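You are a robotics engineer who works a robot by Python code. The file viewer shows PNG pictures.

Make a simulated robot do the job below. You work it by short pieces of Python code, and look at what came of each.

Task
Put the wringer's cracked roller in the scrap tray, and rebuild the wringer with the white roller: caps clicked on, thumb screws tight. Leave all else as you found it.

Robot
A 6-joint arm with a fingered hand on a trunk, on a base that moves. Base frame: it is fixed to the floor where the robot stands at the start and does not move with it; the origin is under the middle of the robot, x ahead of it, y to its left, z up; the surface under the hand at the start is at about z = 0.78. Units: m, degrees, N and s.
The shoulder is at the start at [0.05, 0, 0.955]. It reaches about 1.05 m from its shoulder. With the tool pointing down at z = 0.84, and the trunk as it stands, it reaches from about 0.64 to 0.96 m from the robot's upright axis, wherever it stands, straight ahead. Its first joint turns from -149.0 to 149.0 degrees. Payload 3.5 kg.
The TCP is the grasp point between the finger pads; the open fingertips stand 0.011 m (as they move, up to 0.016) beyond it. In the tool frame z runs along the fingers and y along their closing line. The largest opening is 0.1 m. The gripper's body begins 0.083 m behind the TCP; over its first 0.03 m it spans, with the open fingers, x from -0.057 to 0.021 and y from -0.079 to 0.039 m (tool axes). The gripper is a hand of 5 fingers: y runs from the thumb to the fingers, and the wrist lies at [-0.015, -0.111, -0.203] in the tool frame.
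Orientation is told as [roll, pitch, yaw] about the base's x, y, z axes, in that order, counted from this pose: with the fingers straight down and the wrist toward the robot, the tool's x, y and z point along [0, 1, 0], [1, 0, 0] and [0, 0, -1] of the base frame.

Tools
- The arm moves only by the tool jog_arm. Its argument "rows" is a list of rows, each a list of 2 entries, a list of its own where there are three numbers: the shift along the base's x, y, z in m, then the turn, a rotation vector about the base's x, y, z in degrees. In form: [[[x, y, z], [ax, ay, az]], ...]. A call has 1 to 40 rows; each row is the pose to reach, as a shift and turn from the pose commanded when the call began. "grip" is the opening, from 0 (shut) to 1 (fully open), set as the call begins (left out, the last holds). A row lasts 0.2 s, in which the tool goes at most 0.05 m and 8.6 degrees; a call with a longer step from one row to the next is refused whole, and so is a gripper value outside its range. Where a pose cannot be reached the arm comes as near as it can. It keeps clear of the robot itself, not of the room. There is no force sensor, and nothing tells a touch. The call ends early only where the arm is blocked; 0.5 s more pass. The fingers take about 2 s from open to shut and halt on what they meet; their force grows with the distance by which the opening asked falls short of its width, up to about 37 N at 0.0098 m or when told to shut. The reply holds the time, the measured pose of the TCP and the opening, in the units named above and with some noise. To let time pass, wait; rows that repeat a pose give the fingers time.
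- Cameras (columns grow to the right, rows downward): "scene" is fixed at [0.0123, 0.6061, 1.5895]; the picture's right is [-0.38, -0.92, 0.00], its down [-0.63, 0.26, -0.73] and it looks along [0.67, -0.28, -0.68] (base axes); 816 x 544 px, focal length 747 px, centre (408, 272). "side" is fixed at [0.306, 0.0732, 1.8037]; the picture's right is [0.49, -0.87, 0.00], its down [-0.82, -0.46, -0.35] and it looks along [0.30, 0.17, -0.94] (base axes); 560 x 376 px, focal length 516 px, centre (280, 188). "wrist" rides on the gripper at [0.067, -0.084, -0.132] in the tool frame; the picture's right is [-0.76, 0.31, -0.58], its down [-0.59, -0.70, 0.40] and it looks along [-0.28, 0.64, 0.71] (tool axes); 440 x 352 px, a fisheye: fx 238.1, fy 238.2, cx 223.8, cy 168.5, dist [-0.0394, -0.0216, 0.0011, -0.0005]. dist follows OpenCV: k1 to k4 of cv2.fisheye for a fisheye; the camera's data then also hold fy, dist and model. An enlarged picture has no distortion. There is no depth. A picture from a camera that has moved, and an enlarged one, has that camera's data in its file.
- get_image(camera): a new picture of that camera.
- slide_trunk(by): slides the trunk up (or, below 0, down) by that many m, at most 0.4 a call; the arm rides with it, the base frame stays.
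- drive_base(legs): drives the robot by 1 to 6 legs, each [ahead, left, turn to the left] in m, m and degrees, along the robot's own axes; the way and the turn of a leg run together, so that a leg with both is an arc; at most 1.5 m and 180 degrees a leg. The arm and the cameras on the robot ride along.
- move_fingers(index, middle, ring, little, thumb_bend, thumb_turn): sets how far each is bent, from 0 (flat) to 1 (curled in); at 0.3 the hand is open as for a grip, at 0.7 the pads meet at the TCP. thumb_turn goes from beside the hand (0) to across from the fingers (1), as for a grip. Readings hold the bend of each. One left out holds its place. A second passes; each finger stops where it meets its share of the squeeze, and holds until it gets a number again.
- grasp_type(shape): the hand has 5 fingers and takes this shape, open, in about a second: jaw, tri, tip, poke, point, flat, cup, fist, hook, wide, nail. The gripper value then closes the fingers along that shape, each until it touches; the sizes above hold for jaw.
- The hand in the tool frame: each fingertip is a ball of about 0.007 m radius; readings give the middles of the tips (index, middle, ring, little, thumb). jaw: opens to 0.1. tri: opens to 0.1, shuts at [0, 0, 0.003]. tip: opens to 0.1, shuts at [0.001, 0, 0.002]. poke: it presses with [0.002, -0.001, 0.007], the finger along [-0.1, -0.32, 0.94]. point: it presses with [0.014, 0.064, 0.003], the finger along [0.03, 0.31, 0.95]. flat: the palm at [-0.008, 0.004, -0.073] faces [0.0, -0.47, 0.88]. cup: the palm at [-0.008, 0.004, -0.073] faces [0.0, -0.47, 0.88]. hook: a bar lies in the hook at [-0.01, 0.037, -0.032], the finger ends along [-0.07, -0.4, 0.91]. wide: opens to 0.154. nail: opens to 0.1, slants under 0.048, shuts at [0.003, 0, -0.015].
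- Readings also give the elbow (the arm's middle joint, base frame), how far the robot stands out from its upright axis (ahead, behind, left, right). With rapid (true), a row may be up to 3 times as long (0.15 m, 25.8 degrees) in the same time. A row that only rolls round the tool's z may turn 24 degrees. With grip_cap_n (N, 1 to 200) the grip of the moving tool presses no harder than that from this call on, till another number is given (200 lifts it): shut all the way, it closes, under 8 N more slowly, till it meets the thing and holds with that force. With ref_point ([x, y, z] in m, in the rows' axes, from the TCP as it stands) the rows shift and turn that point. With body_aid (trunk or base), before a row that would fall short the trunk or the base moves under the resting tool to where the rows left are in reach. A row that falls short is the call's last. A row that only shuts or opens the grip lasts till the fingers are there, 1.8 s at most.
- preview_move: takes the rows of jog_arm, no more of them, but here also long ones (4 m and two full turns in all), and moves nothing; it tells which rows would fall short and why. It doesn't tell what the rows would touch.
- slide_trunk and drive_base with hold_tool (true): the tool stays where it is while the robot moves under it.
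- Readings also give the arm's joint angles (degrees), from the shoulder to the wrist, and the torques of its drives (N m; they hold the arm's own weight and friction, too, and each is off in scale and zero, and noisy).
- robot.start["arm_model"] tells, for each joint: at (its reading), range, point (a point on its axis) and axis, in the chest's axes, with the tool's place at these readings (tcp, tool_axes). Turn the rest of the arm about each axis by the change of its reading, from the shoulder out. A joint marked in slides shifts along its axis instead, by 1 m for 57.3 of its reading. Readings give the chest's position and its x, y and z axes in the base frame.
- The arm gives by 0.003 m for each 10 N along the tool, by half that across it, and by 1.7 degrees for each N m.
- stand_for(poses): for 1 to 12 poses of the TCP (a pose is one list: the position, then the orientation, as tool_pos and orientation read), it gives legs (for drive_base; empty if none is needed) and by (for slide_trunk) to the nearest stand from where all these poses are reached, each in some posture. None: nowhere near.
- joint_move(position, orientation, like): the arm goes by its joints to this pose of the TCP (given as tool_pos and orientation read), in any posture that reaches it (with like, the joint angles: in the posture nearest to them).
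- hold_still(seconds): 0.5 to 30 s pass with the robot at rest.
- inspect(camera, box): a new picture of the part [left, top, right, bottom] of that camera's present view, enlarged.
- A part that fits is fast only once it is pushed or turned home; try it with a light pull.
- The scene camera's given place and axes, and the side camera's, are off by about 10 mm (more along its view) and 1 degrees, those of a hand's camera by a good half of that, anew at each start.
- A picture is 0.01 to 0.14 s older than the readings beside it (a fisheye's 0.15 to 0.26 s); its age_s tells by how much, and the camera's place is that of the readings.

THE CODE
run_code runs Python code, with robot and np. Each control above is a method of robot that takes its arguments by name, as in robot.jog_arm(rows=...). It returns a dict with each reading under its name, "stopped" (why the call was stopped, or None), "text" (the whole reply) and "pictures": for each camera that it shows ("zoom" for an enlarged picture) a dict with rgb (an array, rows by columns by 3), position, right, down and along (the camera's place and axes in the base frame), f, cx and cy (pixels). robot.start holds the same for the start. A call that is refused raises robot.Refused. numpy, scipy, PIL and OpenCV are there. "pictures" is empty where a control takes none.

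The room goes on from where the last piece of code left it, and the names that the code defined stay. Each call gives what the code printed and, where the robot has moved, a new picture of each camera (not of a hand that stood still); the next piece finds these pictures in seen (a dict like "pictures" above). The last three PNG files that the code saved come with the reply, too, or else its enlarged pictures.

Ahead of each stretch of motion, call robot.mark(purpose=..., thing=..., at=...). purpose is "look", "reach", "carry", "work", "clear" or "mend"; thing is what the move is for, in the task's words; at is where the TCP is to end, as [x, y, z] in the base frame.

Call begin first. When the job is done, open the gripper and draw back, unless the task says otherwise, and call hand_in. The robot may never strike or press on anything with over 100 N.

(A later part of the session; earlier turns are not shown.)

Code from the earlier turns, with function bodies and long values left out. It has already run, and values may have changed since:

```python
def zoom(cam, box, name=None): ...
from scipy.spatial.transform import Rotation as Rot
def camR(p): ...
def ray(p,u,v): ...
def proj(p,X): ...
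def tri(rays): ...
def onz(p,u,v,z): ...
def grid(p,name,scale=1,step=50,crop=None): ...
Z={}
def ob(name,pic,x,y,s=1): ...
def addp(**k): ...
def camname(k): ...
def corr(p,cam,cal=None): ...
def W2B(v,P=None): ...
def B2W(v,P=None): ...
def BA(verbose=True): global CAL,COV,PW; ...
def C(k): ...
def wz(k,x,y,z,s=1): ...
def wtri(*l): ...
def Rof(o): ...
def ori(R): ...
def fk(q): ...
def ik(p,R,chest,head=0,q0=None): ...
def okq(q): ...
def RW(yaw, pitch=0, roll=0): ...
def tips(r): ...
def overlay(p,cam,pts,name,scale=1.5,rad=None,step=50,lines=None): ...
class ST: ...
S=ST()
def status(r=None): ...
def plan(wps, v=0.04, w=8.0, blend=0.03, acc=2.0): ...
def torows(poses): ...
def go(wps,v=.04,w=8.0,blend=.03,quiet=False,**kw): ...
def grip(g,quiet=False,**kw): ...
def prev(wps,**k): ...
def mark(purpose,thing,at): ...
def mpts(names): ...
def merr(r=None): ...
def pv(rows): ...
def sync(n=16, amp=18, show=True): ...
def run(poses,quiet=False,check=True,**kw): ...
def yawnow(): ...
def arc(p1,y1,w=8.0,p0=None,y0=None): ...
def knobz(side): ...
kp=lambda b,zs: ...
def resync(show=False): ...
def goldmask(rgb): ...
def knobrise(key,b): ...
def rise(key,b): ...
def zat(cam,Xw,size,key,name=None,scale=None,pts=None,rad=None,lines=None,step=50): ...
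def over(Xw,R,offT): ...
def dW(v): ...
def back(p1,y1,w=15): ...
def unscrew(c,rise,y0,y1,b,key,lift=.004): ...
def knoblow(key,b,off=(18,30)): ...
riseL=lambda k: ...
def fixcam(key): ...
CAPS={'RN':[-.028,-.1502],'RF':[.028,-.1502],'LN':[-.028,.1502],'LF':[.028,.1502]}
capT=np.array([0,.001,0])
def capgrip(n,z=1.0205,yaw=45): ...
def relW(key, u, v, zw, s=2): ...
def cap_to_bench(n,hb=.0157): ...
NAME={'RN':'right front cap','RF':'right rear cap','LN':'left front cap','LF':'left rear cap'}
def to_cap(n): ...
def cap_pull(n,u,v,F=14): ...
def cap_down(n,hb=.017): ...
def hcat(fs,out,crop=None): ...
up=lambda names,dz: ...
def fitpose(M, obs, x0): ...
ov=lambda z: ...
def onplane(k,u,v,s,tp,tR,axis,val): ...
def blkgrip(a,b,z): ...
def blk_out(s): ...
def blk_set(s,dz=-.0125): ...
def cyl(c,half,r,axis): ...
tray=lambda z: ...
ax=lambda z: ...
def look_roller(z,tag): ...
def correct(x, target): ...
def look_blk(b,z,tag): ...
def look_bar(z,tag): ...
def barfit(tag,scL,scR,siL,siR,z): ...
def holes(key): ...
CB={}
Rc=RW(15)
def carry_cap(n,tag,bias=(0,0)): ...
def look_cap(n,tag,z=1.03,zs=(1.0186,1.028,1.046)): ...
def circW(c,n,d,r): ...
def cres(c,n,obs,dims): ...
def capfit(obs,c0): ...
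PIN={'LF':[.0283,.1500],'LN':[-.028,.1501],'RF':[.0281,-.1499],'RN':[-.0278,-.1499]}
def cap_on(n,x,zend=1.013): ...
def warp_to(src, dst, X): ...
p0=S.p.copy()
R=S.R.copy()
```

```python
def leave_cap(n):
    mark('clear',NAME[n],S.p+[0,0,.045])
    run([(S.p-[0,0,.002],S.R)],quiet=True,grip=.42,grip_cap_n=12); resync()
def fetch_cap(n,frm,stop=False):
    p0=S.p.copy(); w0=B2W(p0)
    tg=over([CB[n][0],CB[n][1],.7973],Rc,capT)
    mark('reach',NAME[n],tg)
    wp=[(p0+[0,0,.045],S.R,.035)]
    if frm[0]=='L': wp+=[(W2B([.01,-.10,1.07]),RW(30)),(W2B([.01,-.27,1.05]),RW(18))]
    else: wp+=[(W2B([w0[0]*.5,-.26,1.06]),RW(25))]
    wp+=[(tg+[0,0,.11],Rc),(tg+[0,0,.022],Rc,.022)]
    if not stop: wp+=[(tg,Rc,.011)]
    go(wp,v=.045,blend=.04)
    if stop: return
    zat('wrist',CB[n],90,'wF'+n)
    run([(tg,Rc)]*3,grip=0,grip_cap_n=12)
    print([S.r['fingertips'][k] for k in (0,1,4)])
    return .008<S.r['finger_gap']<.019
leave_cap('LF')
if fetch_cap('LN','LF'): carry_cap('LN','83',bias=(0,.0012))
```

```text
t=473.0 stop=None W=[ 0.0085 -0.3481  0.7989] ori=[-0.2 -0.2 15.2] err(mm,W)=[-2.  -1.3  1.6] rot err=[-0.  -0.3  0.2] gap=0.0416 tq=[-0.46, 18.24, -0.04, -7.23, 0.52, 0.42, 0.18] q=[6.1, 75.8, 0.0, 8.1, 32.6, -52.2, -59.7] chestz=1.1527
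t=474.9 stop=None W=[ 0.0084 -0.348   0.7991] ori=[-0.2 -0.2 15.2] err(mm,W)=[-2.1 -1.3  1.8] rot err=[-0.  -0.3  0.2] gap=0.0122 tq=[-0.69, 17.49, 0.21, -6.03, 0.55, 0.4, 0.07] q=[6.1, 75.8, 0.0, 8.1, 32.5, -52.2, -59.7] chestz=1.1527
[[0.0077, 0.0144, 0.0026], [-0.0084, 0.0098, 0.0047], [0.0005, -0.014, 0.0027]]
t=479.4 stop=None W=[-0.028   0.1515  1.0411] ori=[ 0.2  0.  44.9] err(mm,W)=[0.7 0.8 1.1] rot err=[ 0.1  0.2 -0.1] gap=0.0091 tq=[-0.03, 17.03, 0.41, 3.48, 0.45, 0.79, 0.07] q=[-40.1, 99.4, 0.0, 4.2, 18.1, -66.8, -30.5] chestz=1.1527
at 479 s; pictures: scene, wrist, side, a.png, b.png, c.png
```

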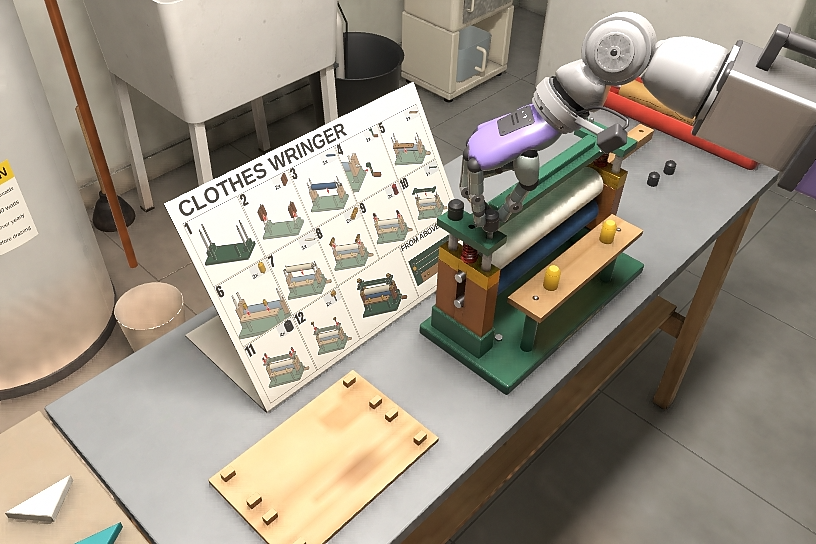

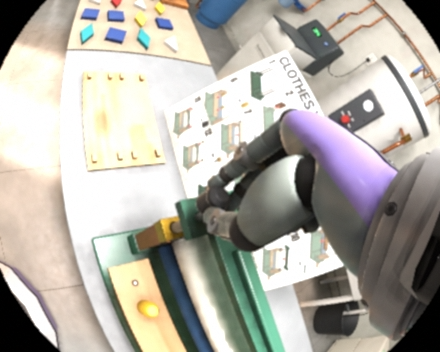

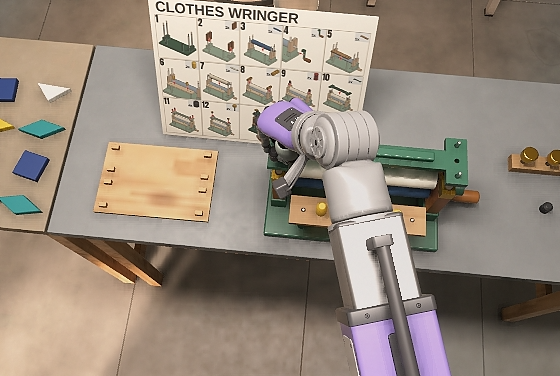

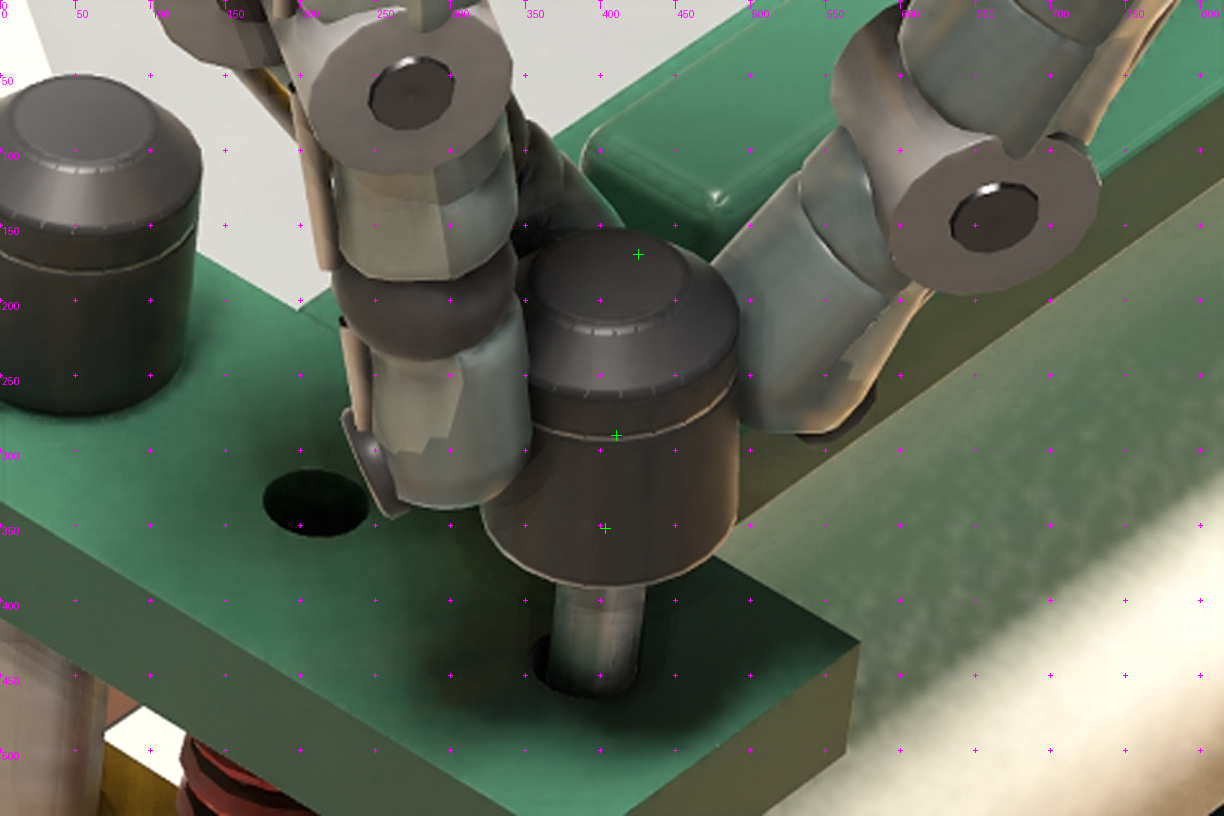

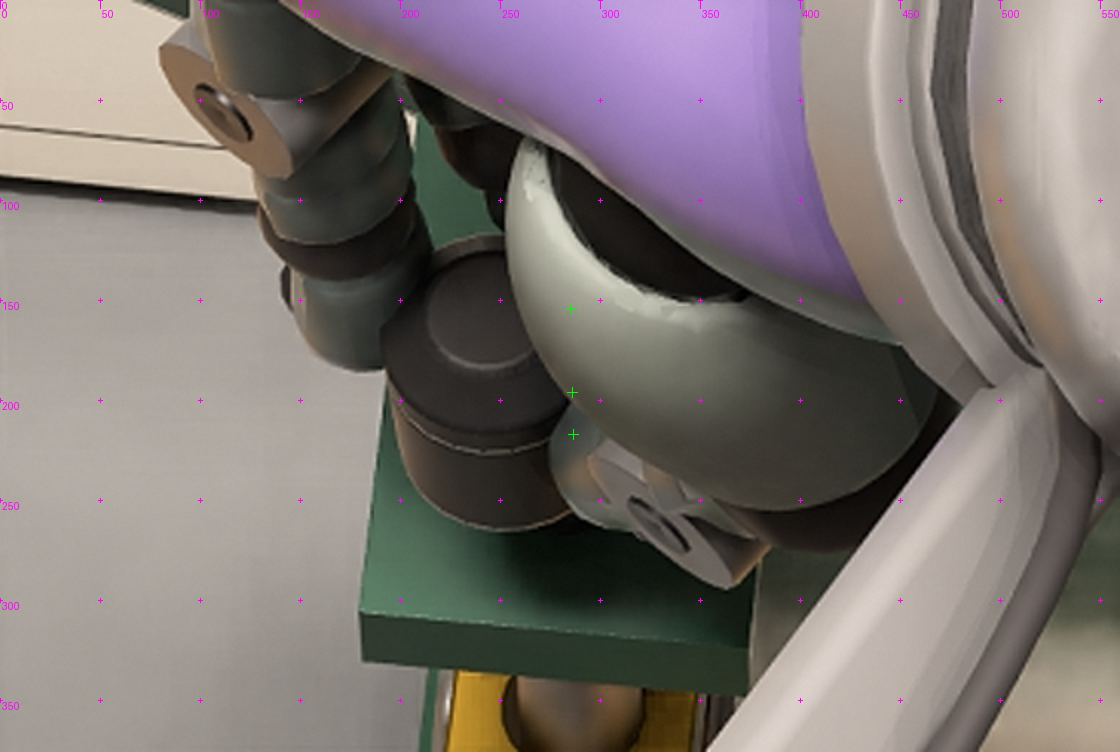

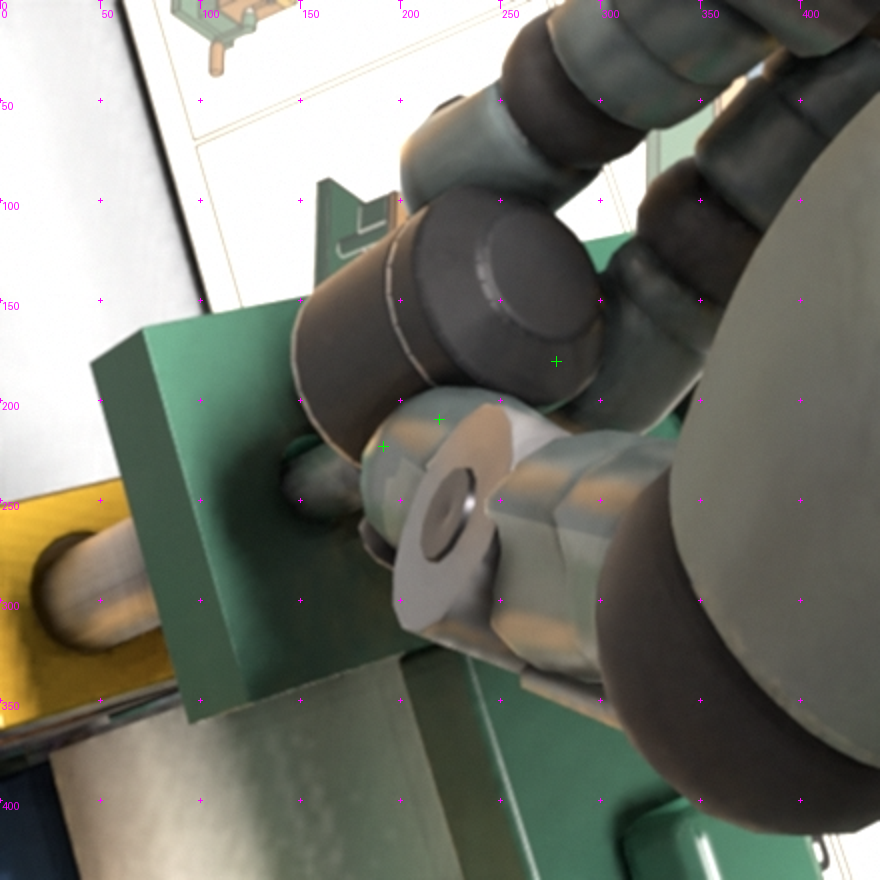

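```python
print([S.r['fingertips'][k] for k in (0,1,4)])
o=[('top','sc83',(610,275)),('top','si83',(487,308)),('ring','sc83',[(535,428),(580,438),(620,439),(670,431),(710,409),(732,385)]),('bot','sc83',[(484,515),(510,555),(560,580),(610,587),(660,581),(710,555),(735,520)]),
('ring','si83',[(393,395),(420,428),(460,448),(500,451),(545,443)]),('bot','si83',[(410,480),(440,512),(480,528),(520,529),(565,512)])]
x=capfit(o,[-.028,.153,1.046])
ow=[('top','w83',(542,272)),('ring','w83',[(400,235),(388,280),(397,330),(430,383)]),('bot','w83',[(303,302),(293,345),(305,405),(340,448)])]
x2=capfit(o+ow,[-.028,.153,1.046])
Rr=Rof(S.r['orientation']); n=Rot.from_rotvec(x2[3:],degrees=True).apply([0,0,1])
print('cap axis at tip level, tool frame',Rr.T@(W2B(x2[:3]+.012*n)-np.array(S.r['tool_pos'])))
```

```text
[[0.0088, 0.0155, 0.0042], [-0.0092, 0.0064, 0.0033], [0.0004, -0.0121, 0.0023]]
top [-0.0304  0.1573  1.0492] bottom [-0.0319  0.1555  1.0267] tilt [-4.5  3.8  0. ] rms 2.5
top [-0.0303  0.1573  1.0492] bottom [-0.0318  0.1555  1.0267] tilt [-4.5  3.8  0. ] rms 3.9
cap axis at tip level, tool frame [0.0056 0.0014 0.0025]
at 479 s; pictures: none, as the robot has not moved
```

```python
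def cap_on(n,x,zend=1.013,w=2.0):
    pa,R=correct(x,[*PIN[n],1.0235]); pb,_=correct(x,[*PIN[n],zend])
    go([(pa,R,.003),(pb,R,.004)],w=w,blend=.001)
cap_on('LN',x2,1.0135)
print([S.r['fingertips'][k] for k in (0,1,4)])
look_cap('LN','84',zs=(1.0135,1.0361))
```

```text
t=481.3 stop=None W=[-0.0273  0.1429  1.0317] ori=[ 0.3 -6.1 44.9] err(mm,W)=[-1.5 -1.4  5.2] rot err=[ 0.1 -0.3 -0.1] gap=0.0092 tq=[-0.7, 11.78, 0.96, 2.43, 0.04, 0.15, 0.06] q=[-37.9, 97.3, 0.0, 3.0, 23.8, -60.6, -35.1] chestz=1.1529
[[0.0088, 0.0155, 0.0042], [-0.0092, 0.0064, 0.0033], [0.0004, -0.0121, 0.0023]]
at 481 s; pictures: scene, wrist, side, a.png, b.png, c.png
```

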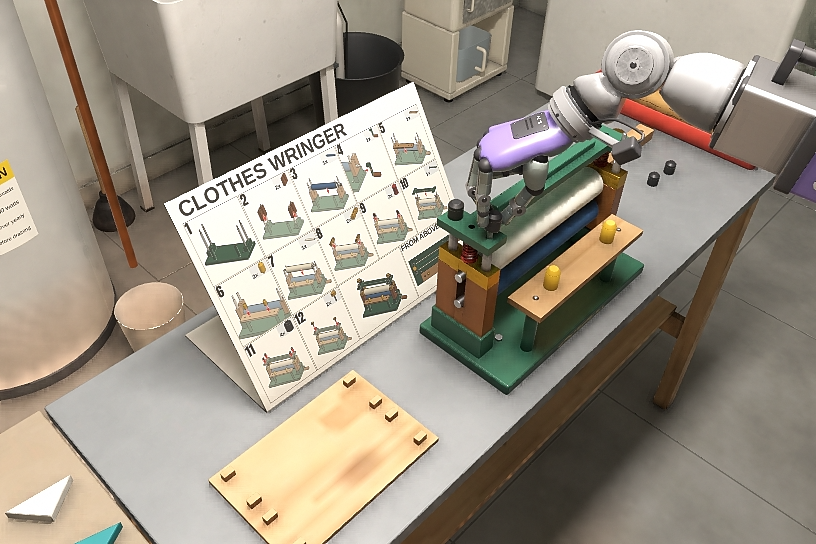

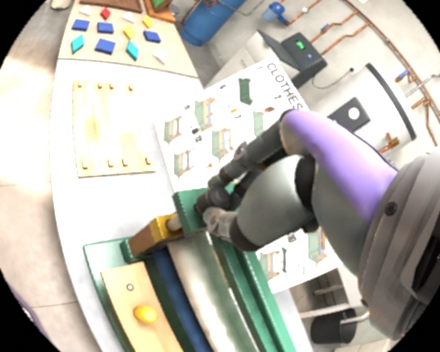

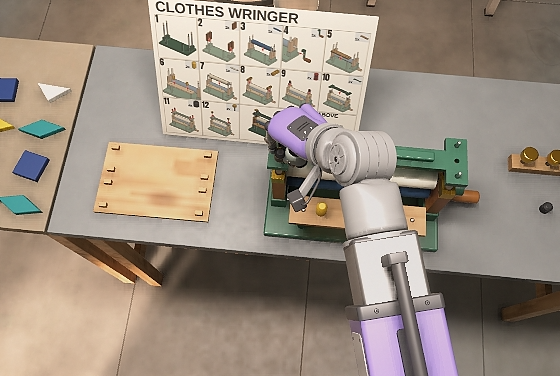

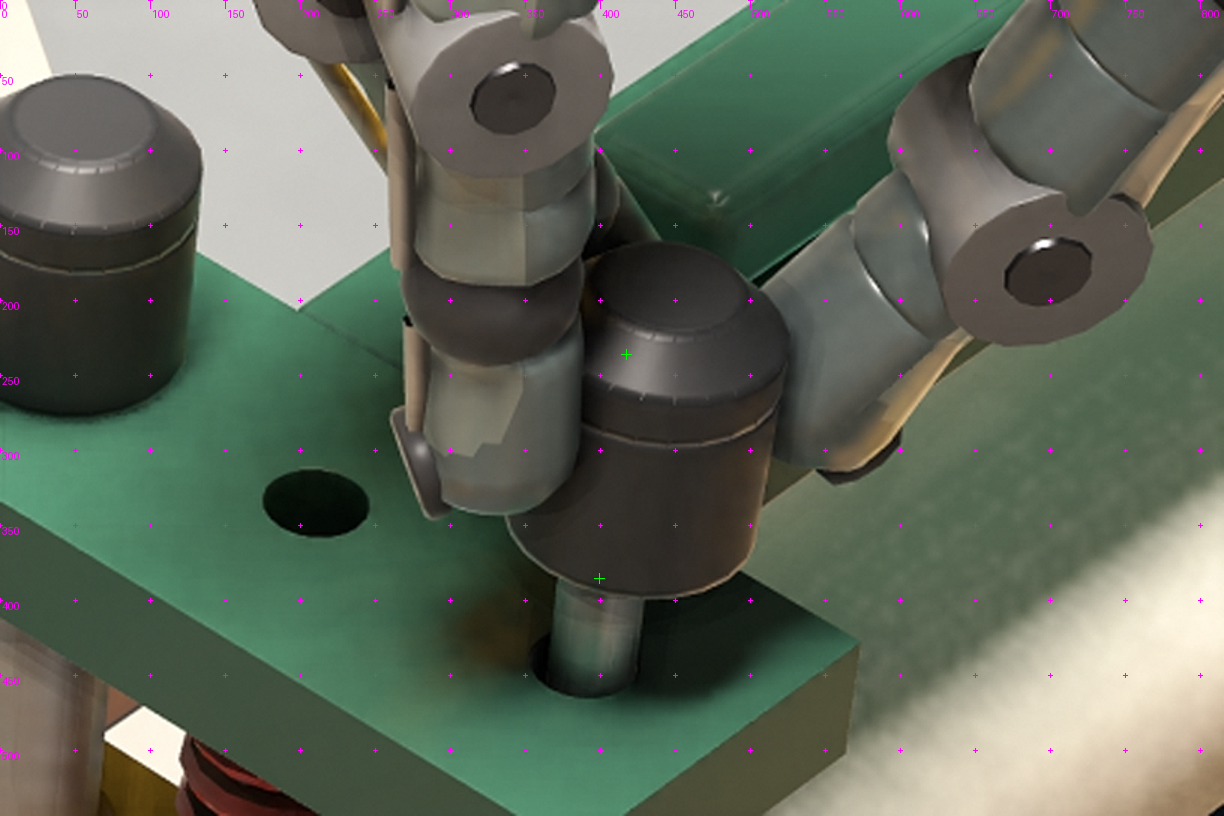

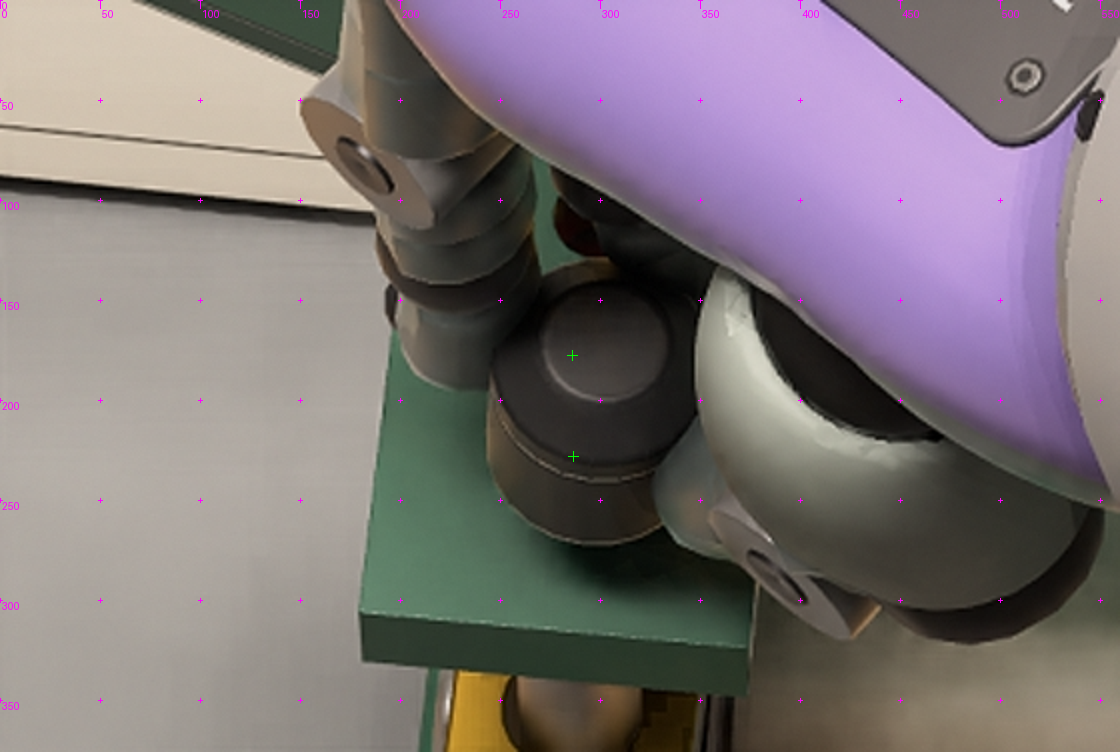

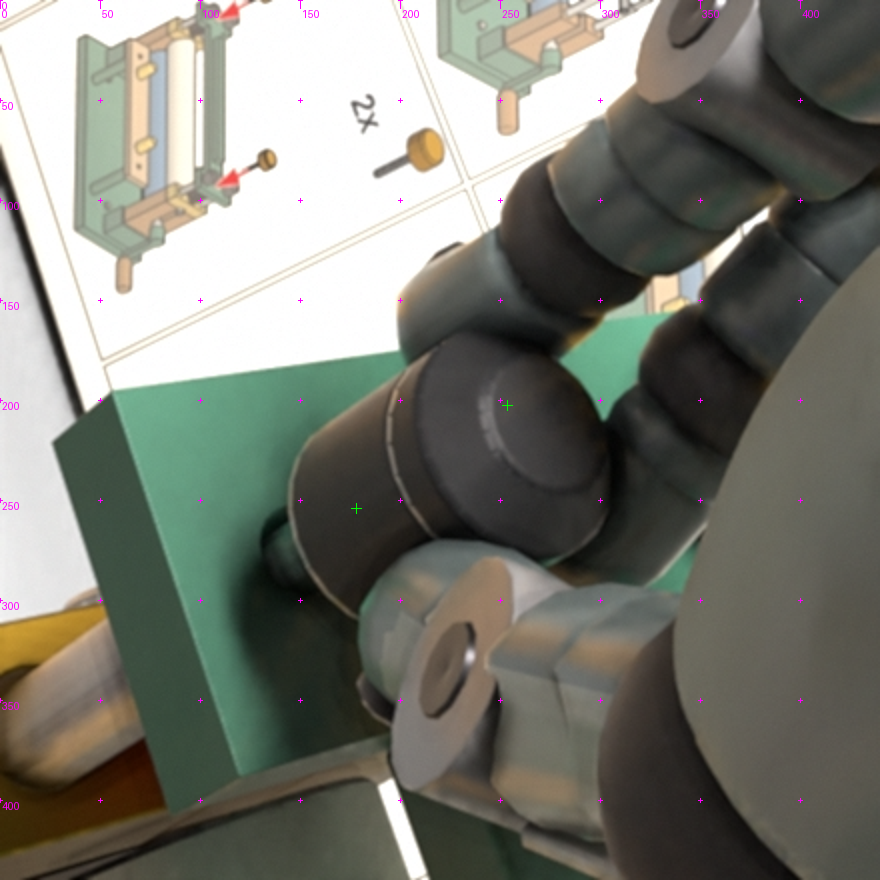

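```python
o=[('top','sc84',(668,286)),('top','si84',(606,339)),('ring','sc84',[(585,428),(630,442),(670,446),(720,441),(755,425),(778,402)]),('bot','sc84',[(508,520),(535,560),(580,585),(640,599),(690,595),(730,575),(755,540)]),
('ring','si84',[(492,410),(520,452),(560,474),(600,480),(645,474)]),('bot','si84',[(495,485),(525,522),(560,540),(600,545),(650,533)])]
x=capfit(o,[-.028,.148,1.042])
```

```text
top [-0.0289  0.1472  1.0415] bottom [-0.029   0.1482  1.019 ] tilt [ 2.7  0.3 -0. ] rms 2.0
at 481 s; pictures: none, as the robot has not moved
```

```python
mark('mend','left front cap',S.p+[0,0,.0075])
p1=S.p+[0,0,.0052]; R1=S.R.copy(); S0=(S.p.copy(),S.R.copy())
S.p=p1
pa,R=correct(np.r_[x[:3]+[.0005,.0005,0],2.2,.2,0],[*PIN['LN'],1.0215])
S.p=S0[0]
run([(S0[0]+[0,0,.004],R1),(S0[0]+[0,0,.0075],R1),(pa,R)])
look_cap('LN','85',zs=(1.0215,1.0441))
```

```text
t=482.4 stop=None W=[-0.026   0.145   1.0367] ori=[-1.3 -4.7 45.1] err(mm,W)=[-0.7 -1.1  2.3] rot err=[ 0.2 -0.2 -0. ] gap=0.0093 tq=[-1.11, 16.45, -0.08, 3.69, 0.39, 0.92, 0.16] q=[-39.0, 98.3, 0.0, 3.2, 20.8, -61.7, -33.8] chestz=1.1527
at 482 s; pictures: scene, wrist, side, a.png, b.png, c.png
```

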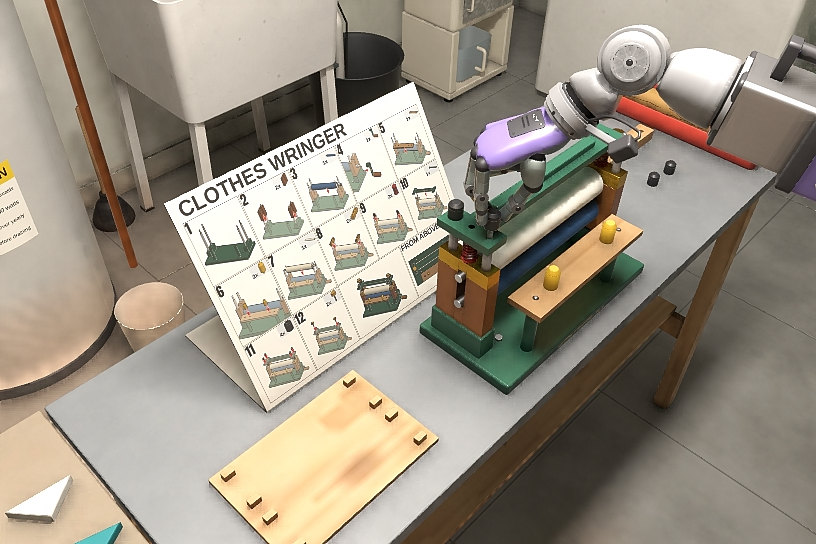

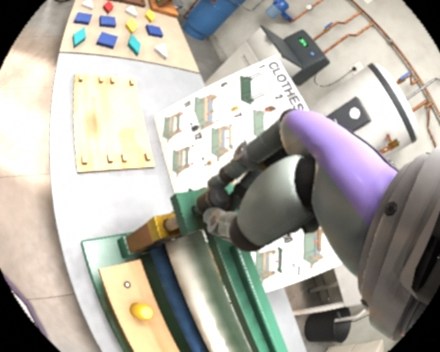

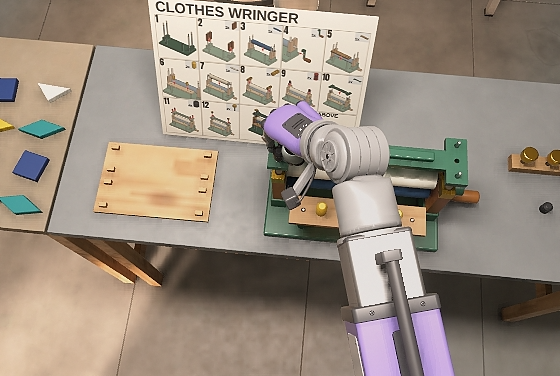

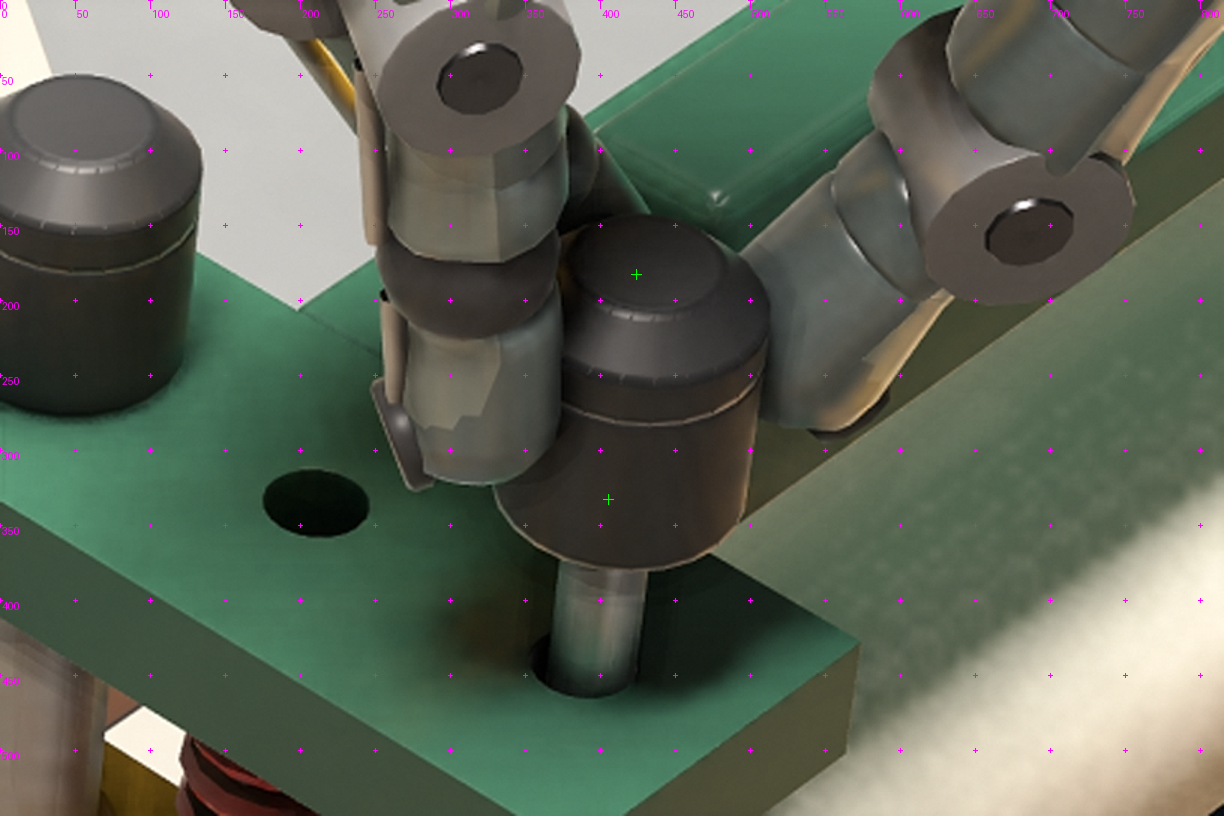

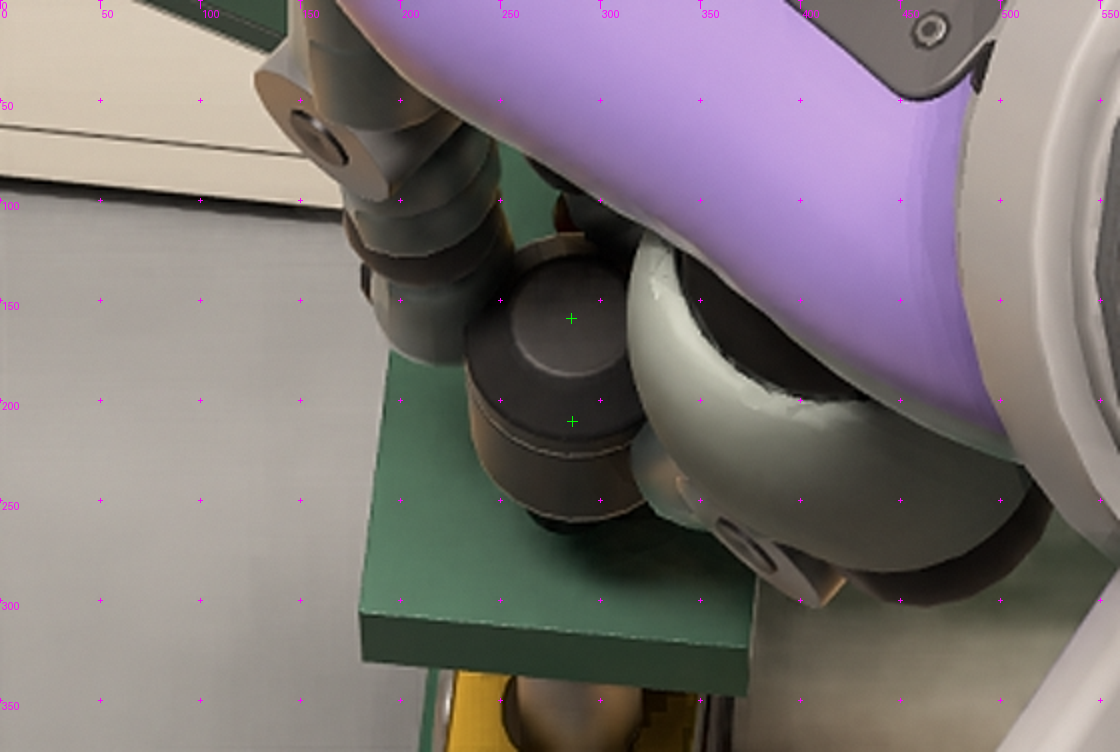

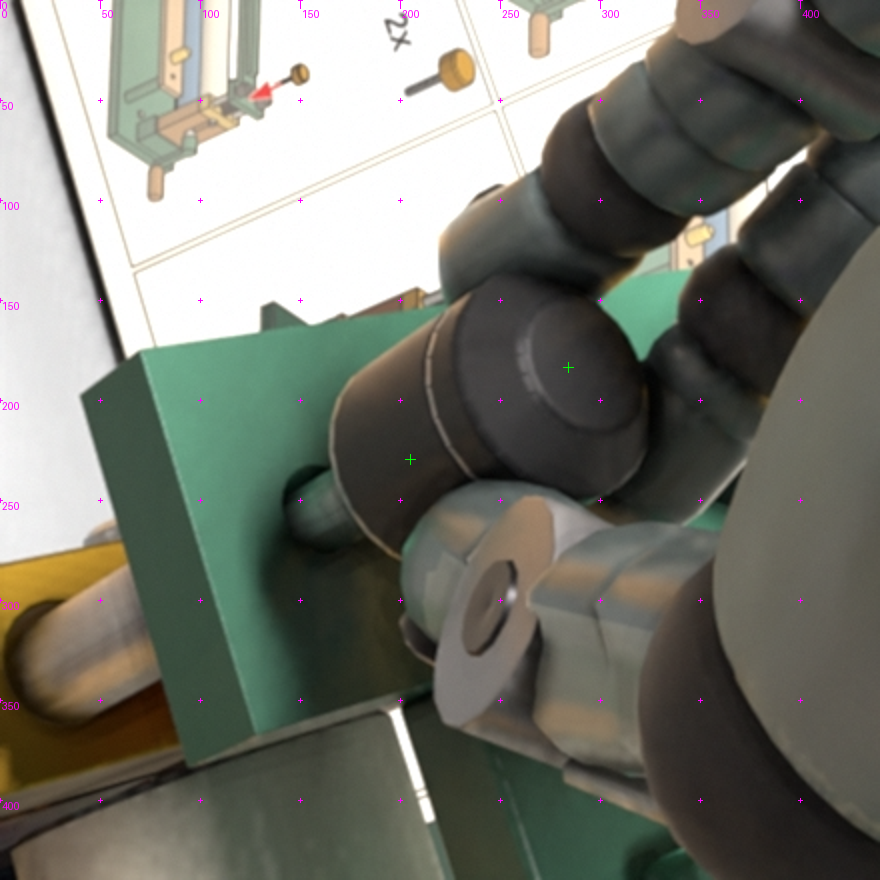

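```python
o=[('top','sc85',(649,262)),('top','si85',(575,315)),('ring','sc85',[(563,403),(600,419),(650,425),(700,419),(735,403),(760,375)]),('bot','sc85',[(497,495),(520,530),(565,558),(620,570),(670,567),(710,553),(740,520)]),
('ring','si85',[(469,388),(495,427),(535,449),(575,455),(625,447)]),('bot','si85',[(478,462),(505,497),(540,515),(580,521),(630,509)])]
x=capfit(o,[-.028,.15,1.045])
pa,R=correct(x,[*PIN['LN'],1.021]); pb,_=correct(x,[*PIN['LN'],1.0145])
mark('carry','left front cap',pb)
run([(pa,R),((pa+pb)/2,R),(pb,R)])
look_cap('LN','86',zs=(1.0145,1.0371))
```

```text
top [-0.0286  0.1498  1.0453] bottom [-0.0284  0.1496  1.0227] tilt [-0.7 -0.4  0. ] rms 2.3
t=483.3 stop=None W=[-0.0254  0.147   1.0273] ori=[-0.3 -4.6 45.1] err(mm,W)=[-0.6  0.5  1.2] rot err=[-0.   0.1  0.1] gap=0.0094 tq=[-0.59, 16.25, 0.41, 3.88, 0.45, 1.06, 0.07] q=[-38.8, 97.3, 0.0, 3.3, 21.8, -61.3, -34.1] chestz=1.1527
at 483 s; pictures: scene, wrist, side, a.png, b.png, c.png
```

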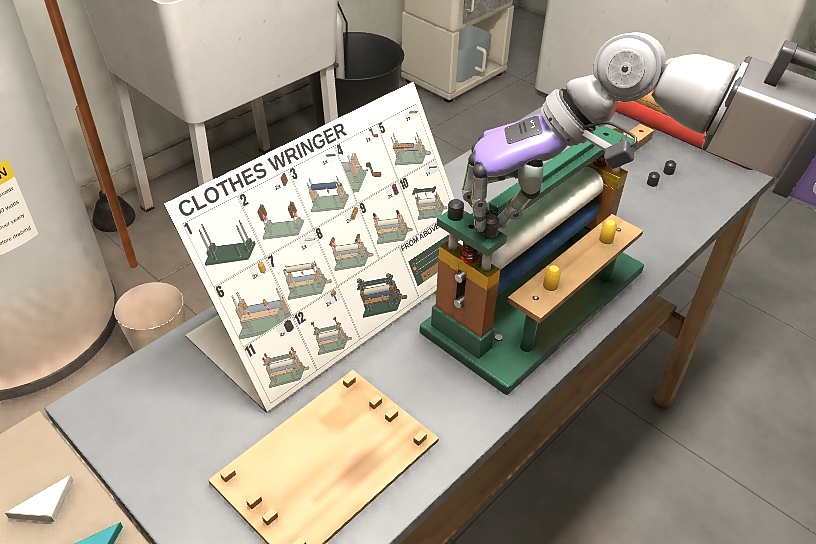

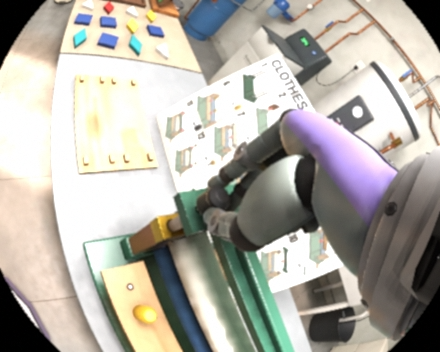

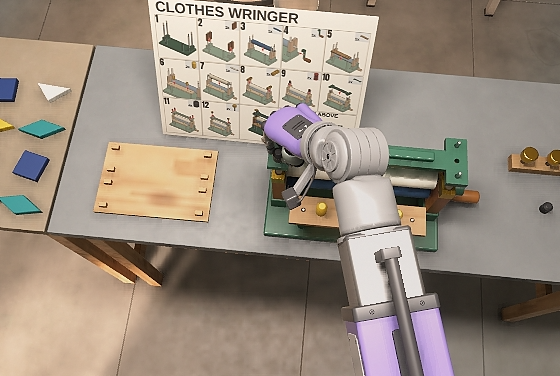

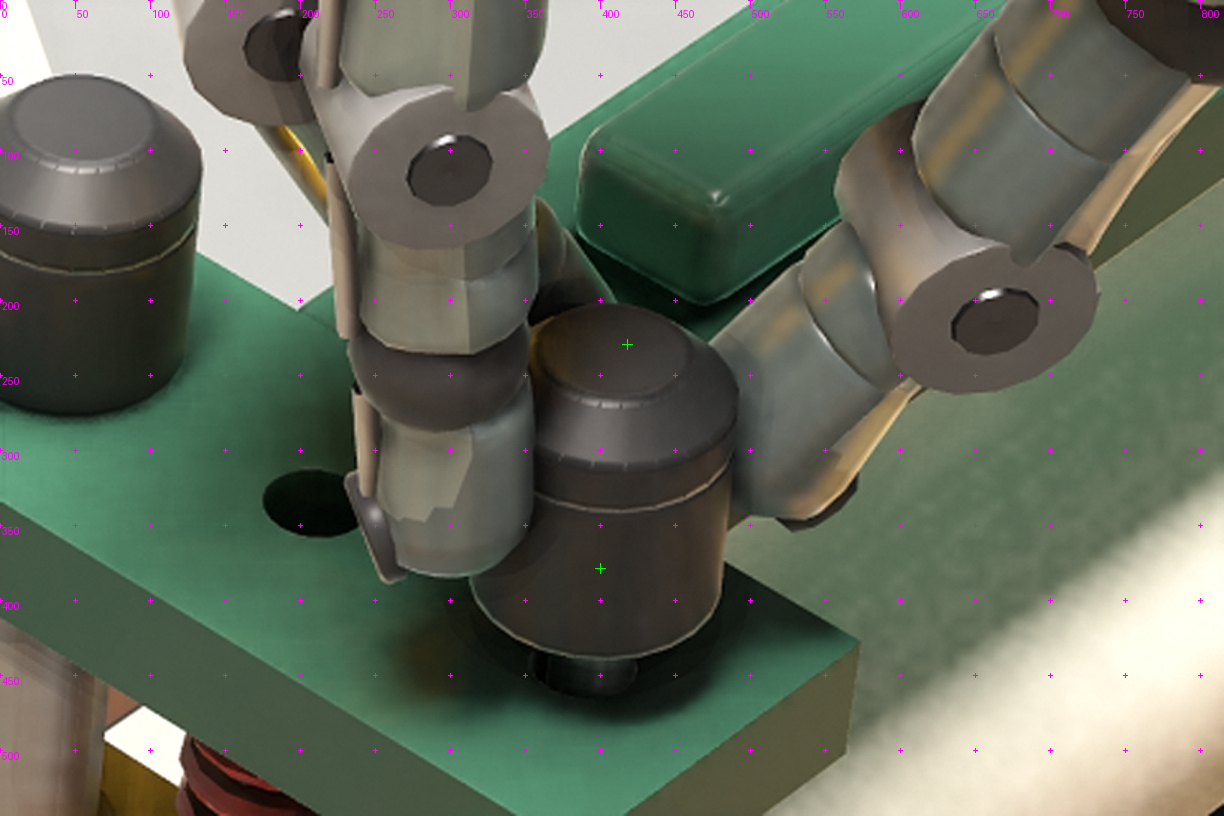

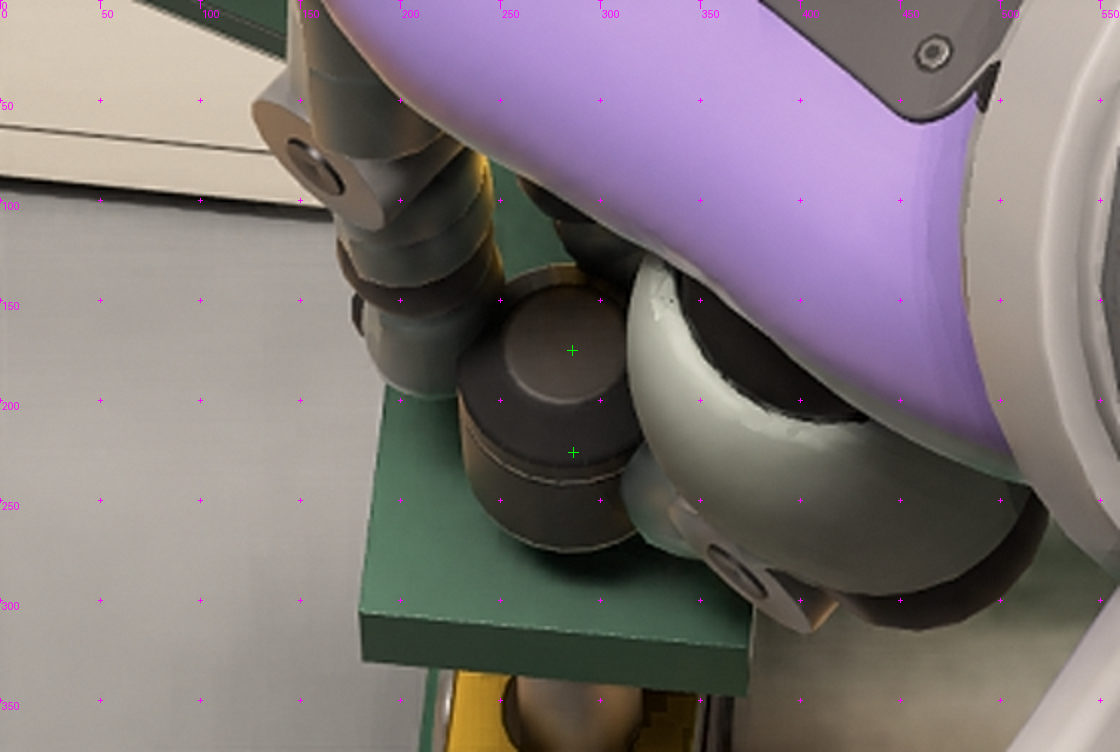

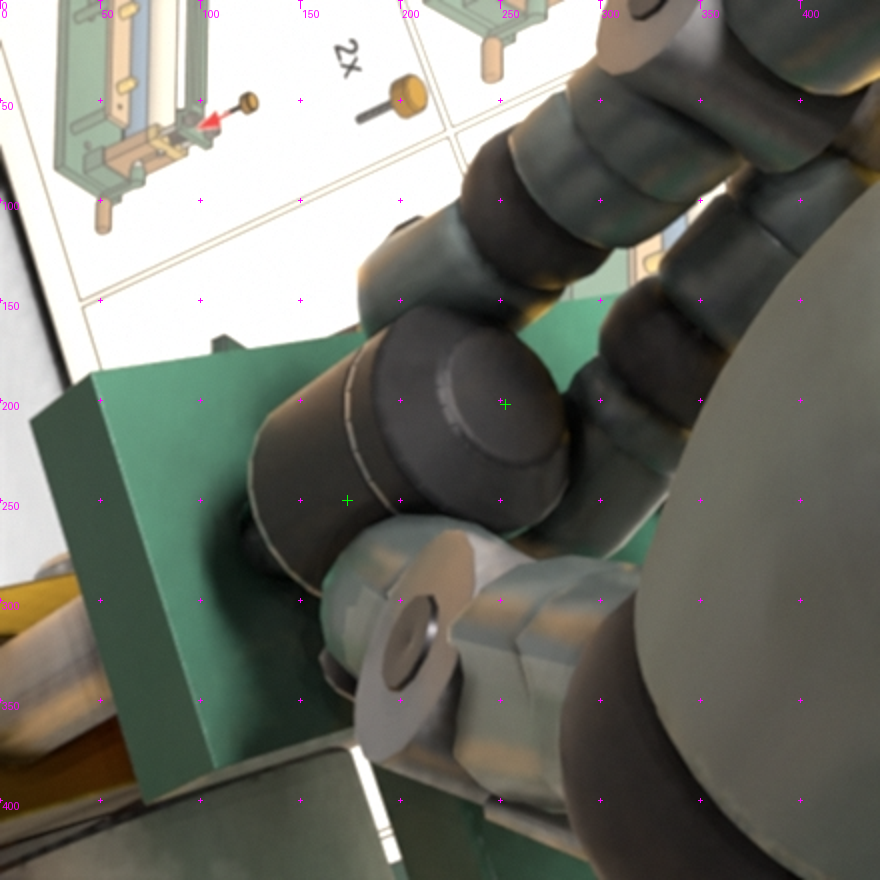

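```python
def press_cap(n,top,tag,over_=.0068,f=18):
    p0=S.p.copy(); R=S.R.copy(); d0=top-1.0286
    mark('work',NAME[n],p0-[0,0,d0])
    ds=list(np.linspace(0,d0,max(2,int(np.ceil(d0/.004)))+1)[1:])+[d0+over_*.4,d0+over_*.75,d0+over_]
    run([(p0-[0,0,d],R) for d in ds],grip_cap_n=f)
    print([S.r['fingertips'][k] for k in (0,1,4)])
    cmp_cap(n,tag)
def cmp_cap(n,tag):
    P=[W2B([*CAPS[n],q]) for q in (1.0054,1.028)]
    zat('scene',[*CAPS[n],1.03],80,'sc'+tag,'c1.png',pts=P)
    Z['scO']=dict(Z['sc'+tag]); Z['scO']['rgb']=warp_to('sc'+n[0],'sc'+tag,None)
    overlay(Z['scO'],'scene',P,'c2.png',1.5,None,50,None); hcat(['c1.png','c2.png'],'a.png',(300,150,900,816))
press_cap('LN',1.0362,'87')
```

```text
t=484.5 stop=None W=[-0.0252  0.1462  1.0179] ori=[-0.3 -4.7 45. ] err(mm,W)=[-0.4 -0.3  6.2] rot err=[ 0.  0. -0.] gap=0.0064 tq=[-1.61, 8.75, 0.12, 1.97, 0.19, -0.32, 0.18] q=[-38.8, 96.2, 0.0, 3.3, 21.9, -60.2, -34.5] chestz=1.1529
[[0.0081, 0.014, 0.0043], [-0.0085, 0.0029, 0.0028], [-0.0018, -0.0119, 0.0021]]
at 485 s; pictures: scene, wrist, side, a.png
```

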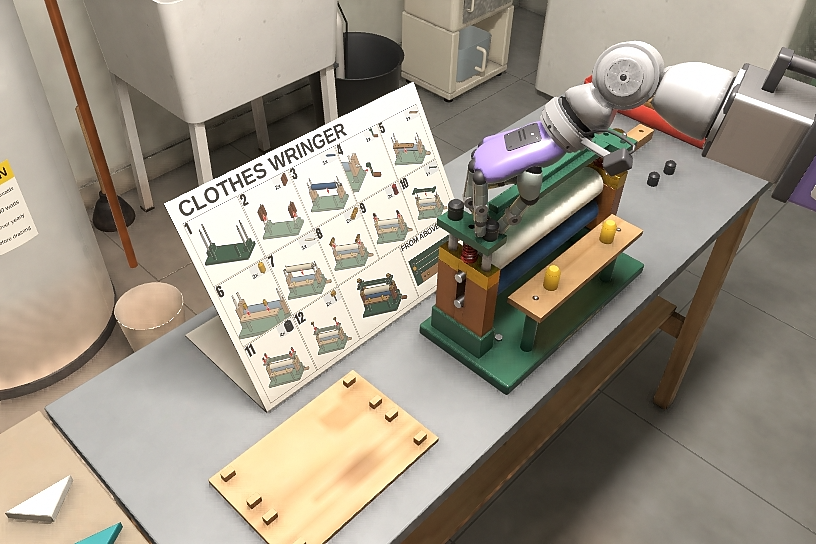

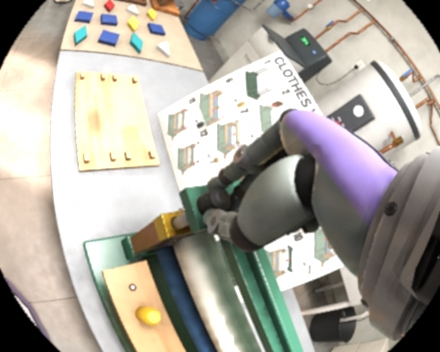

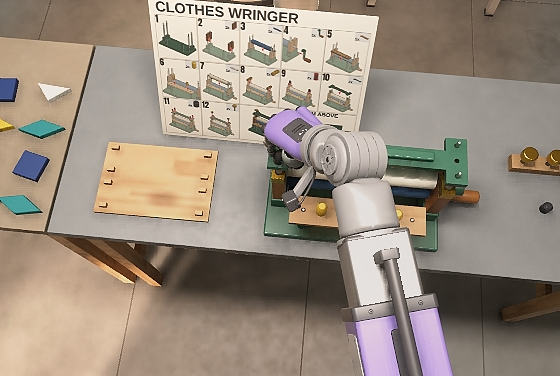

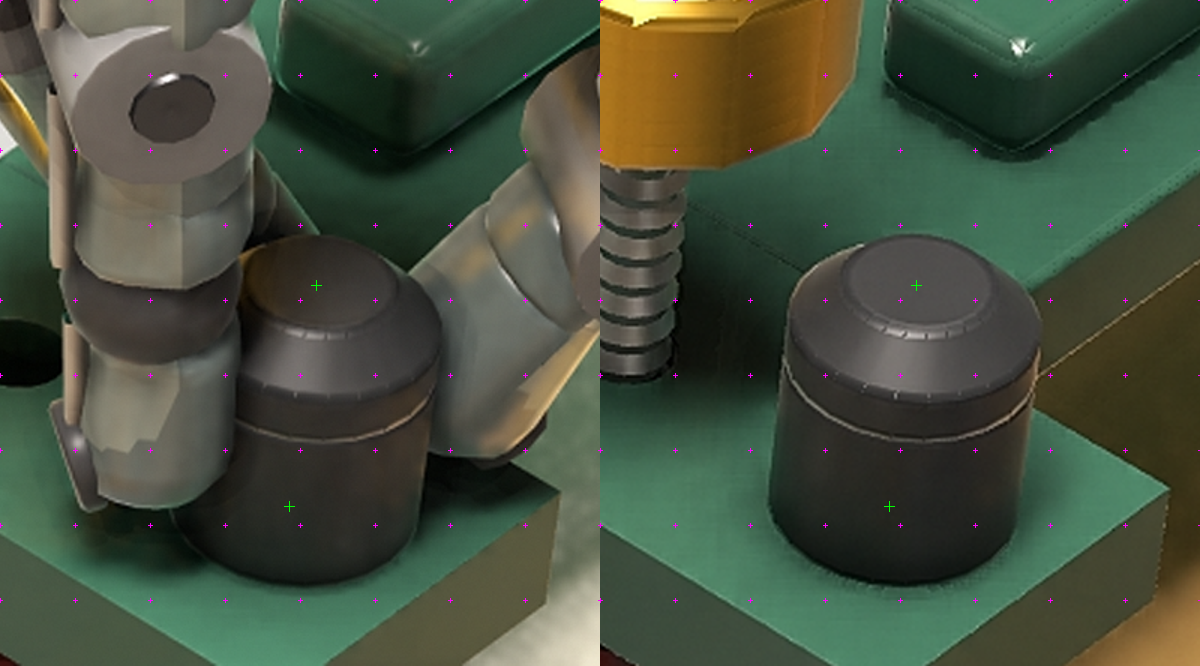

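```python
def pull_cap(n,tag,up_=.010):
    p0=S.p.copy(); R=S.R.copy()
    run([(p0+[0,0,d*up_],R) for d in (.25,.5,.7,.88,1)],grip_cap_n=2.5)
    print([S.r['fingertips'][k] for k in (0,1,4)]); cmp_cap(n,tag)
pull_cap('LN','88')
```

```text
t=486.0 stop=None W=[-0.0239  0.1464  1.021 ] ori=[-0.2 -4.4 45. ] err(mm,W)=[ 0.9 -0.1 -0.7] rot err=[-0.2  0.2 -0. ] gap=0.0062 tq=[-0.07, 20.73, 0.38, 3.11, 1.19, 1.49, 0.08] q=[-38.8, 96.7, 0.0, 3.3, 21.8, -60.8, -34.3] chestz=1.1527
[[0.0089, 0.0139, 0.0035], [-0.0086, 0.0057, 0.0031], [0.0005, -0.0149, 0.0031]]
at 486 s; pictures: scene, wrist, side, a.png
```

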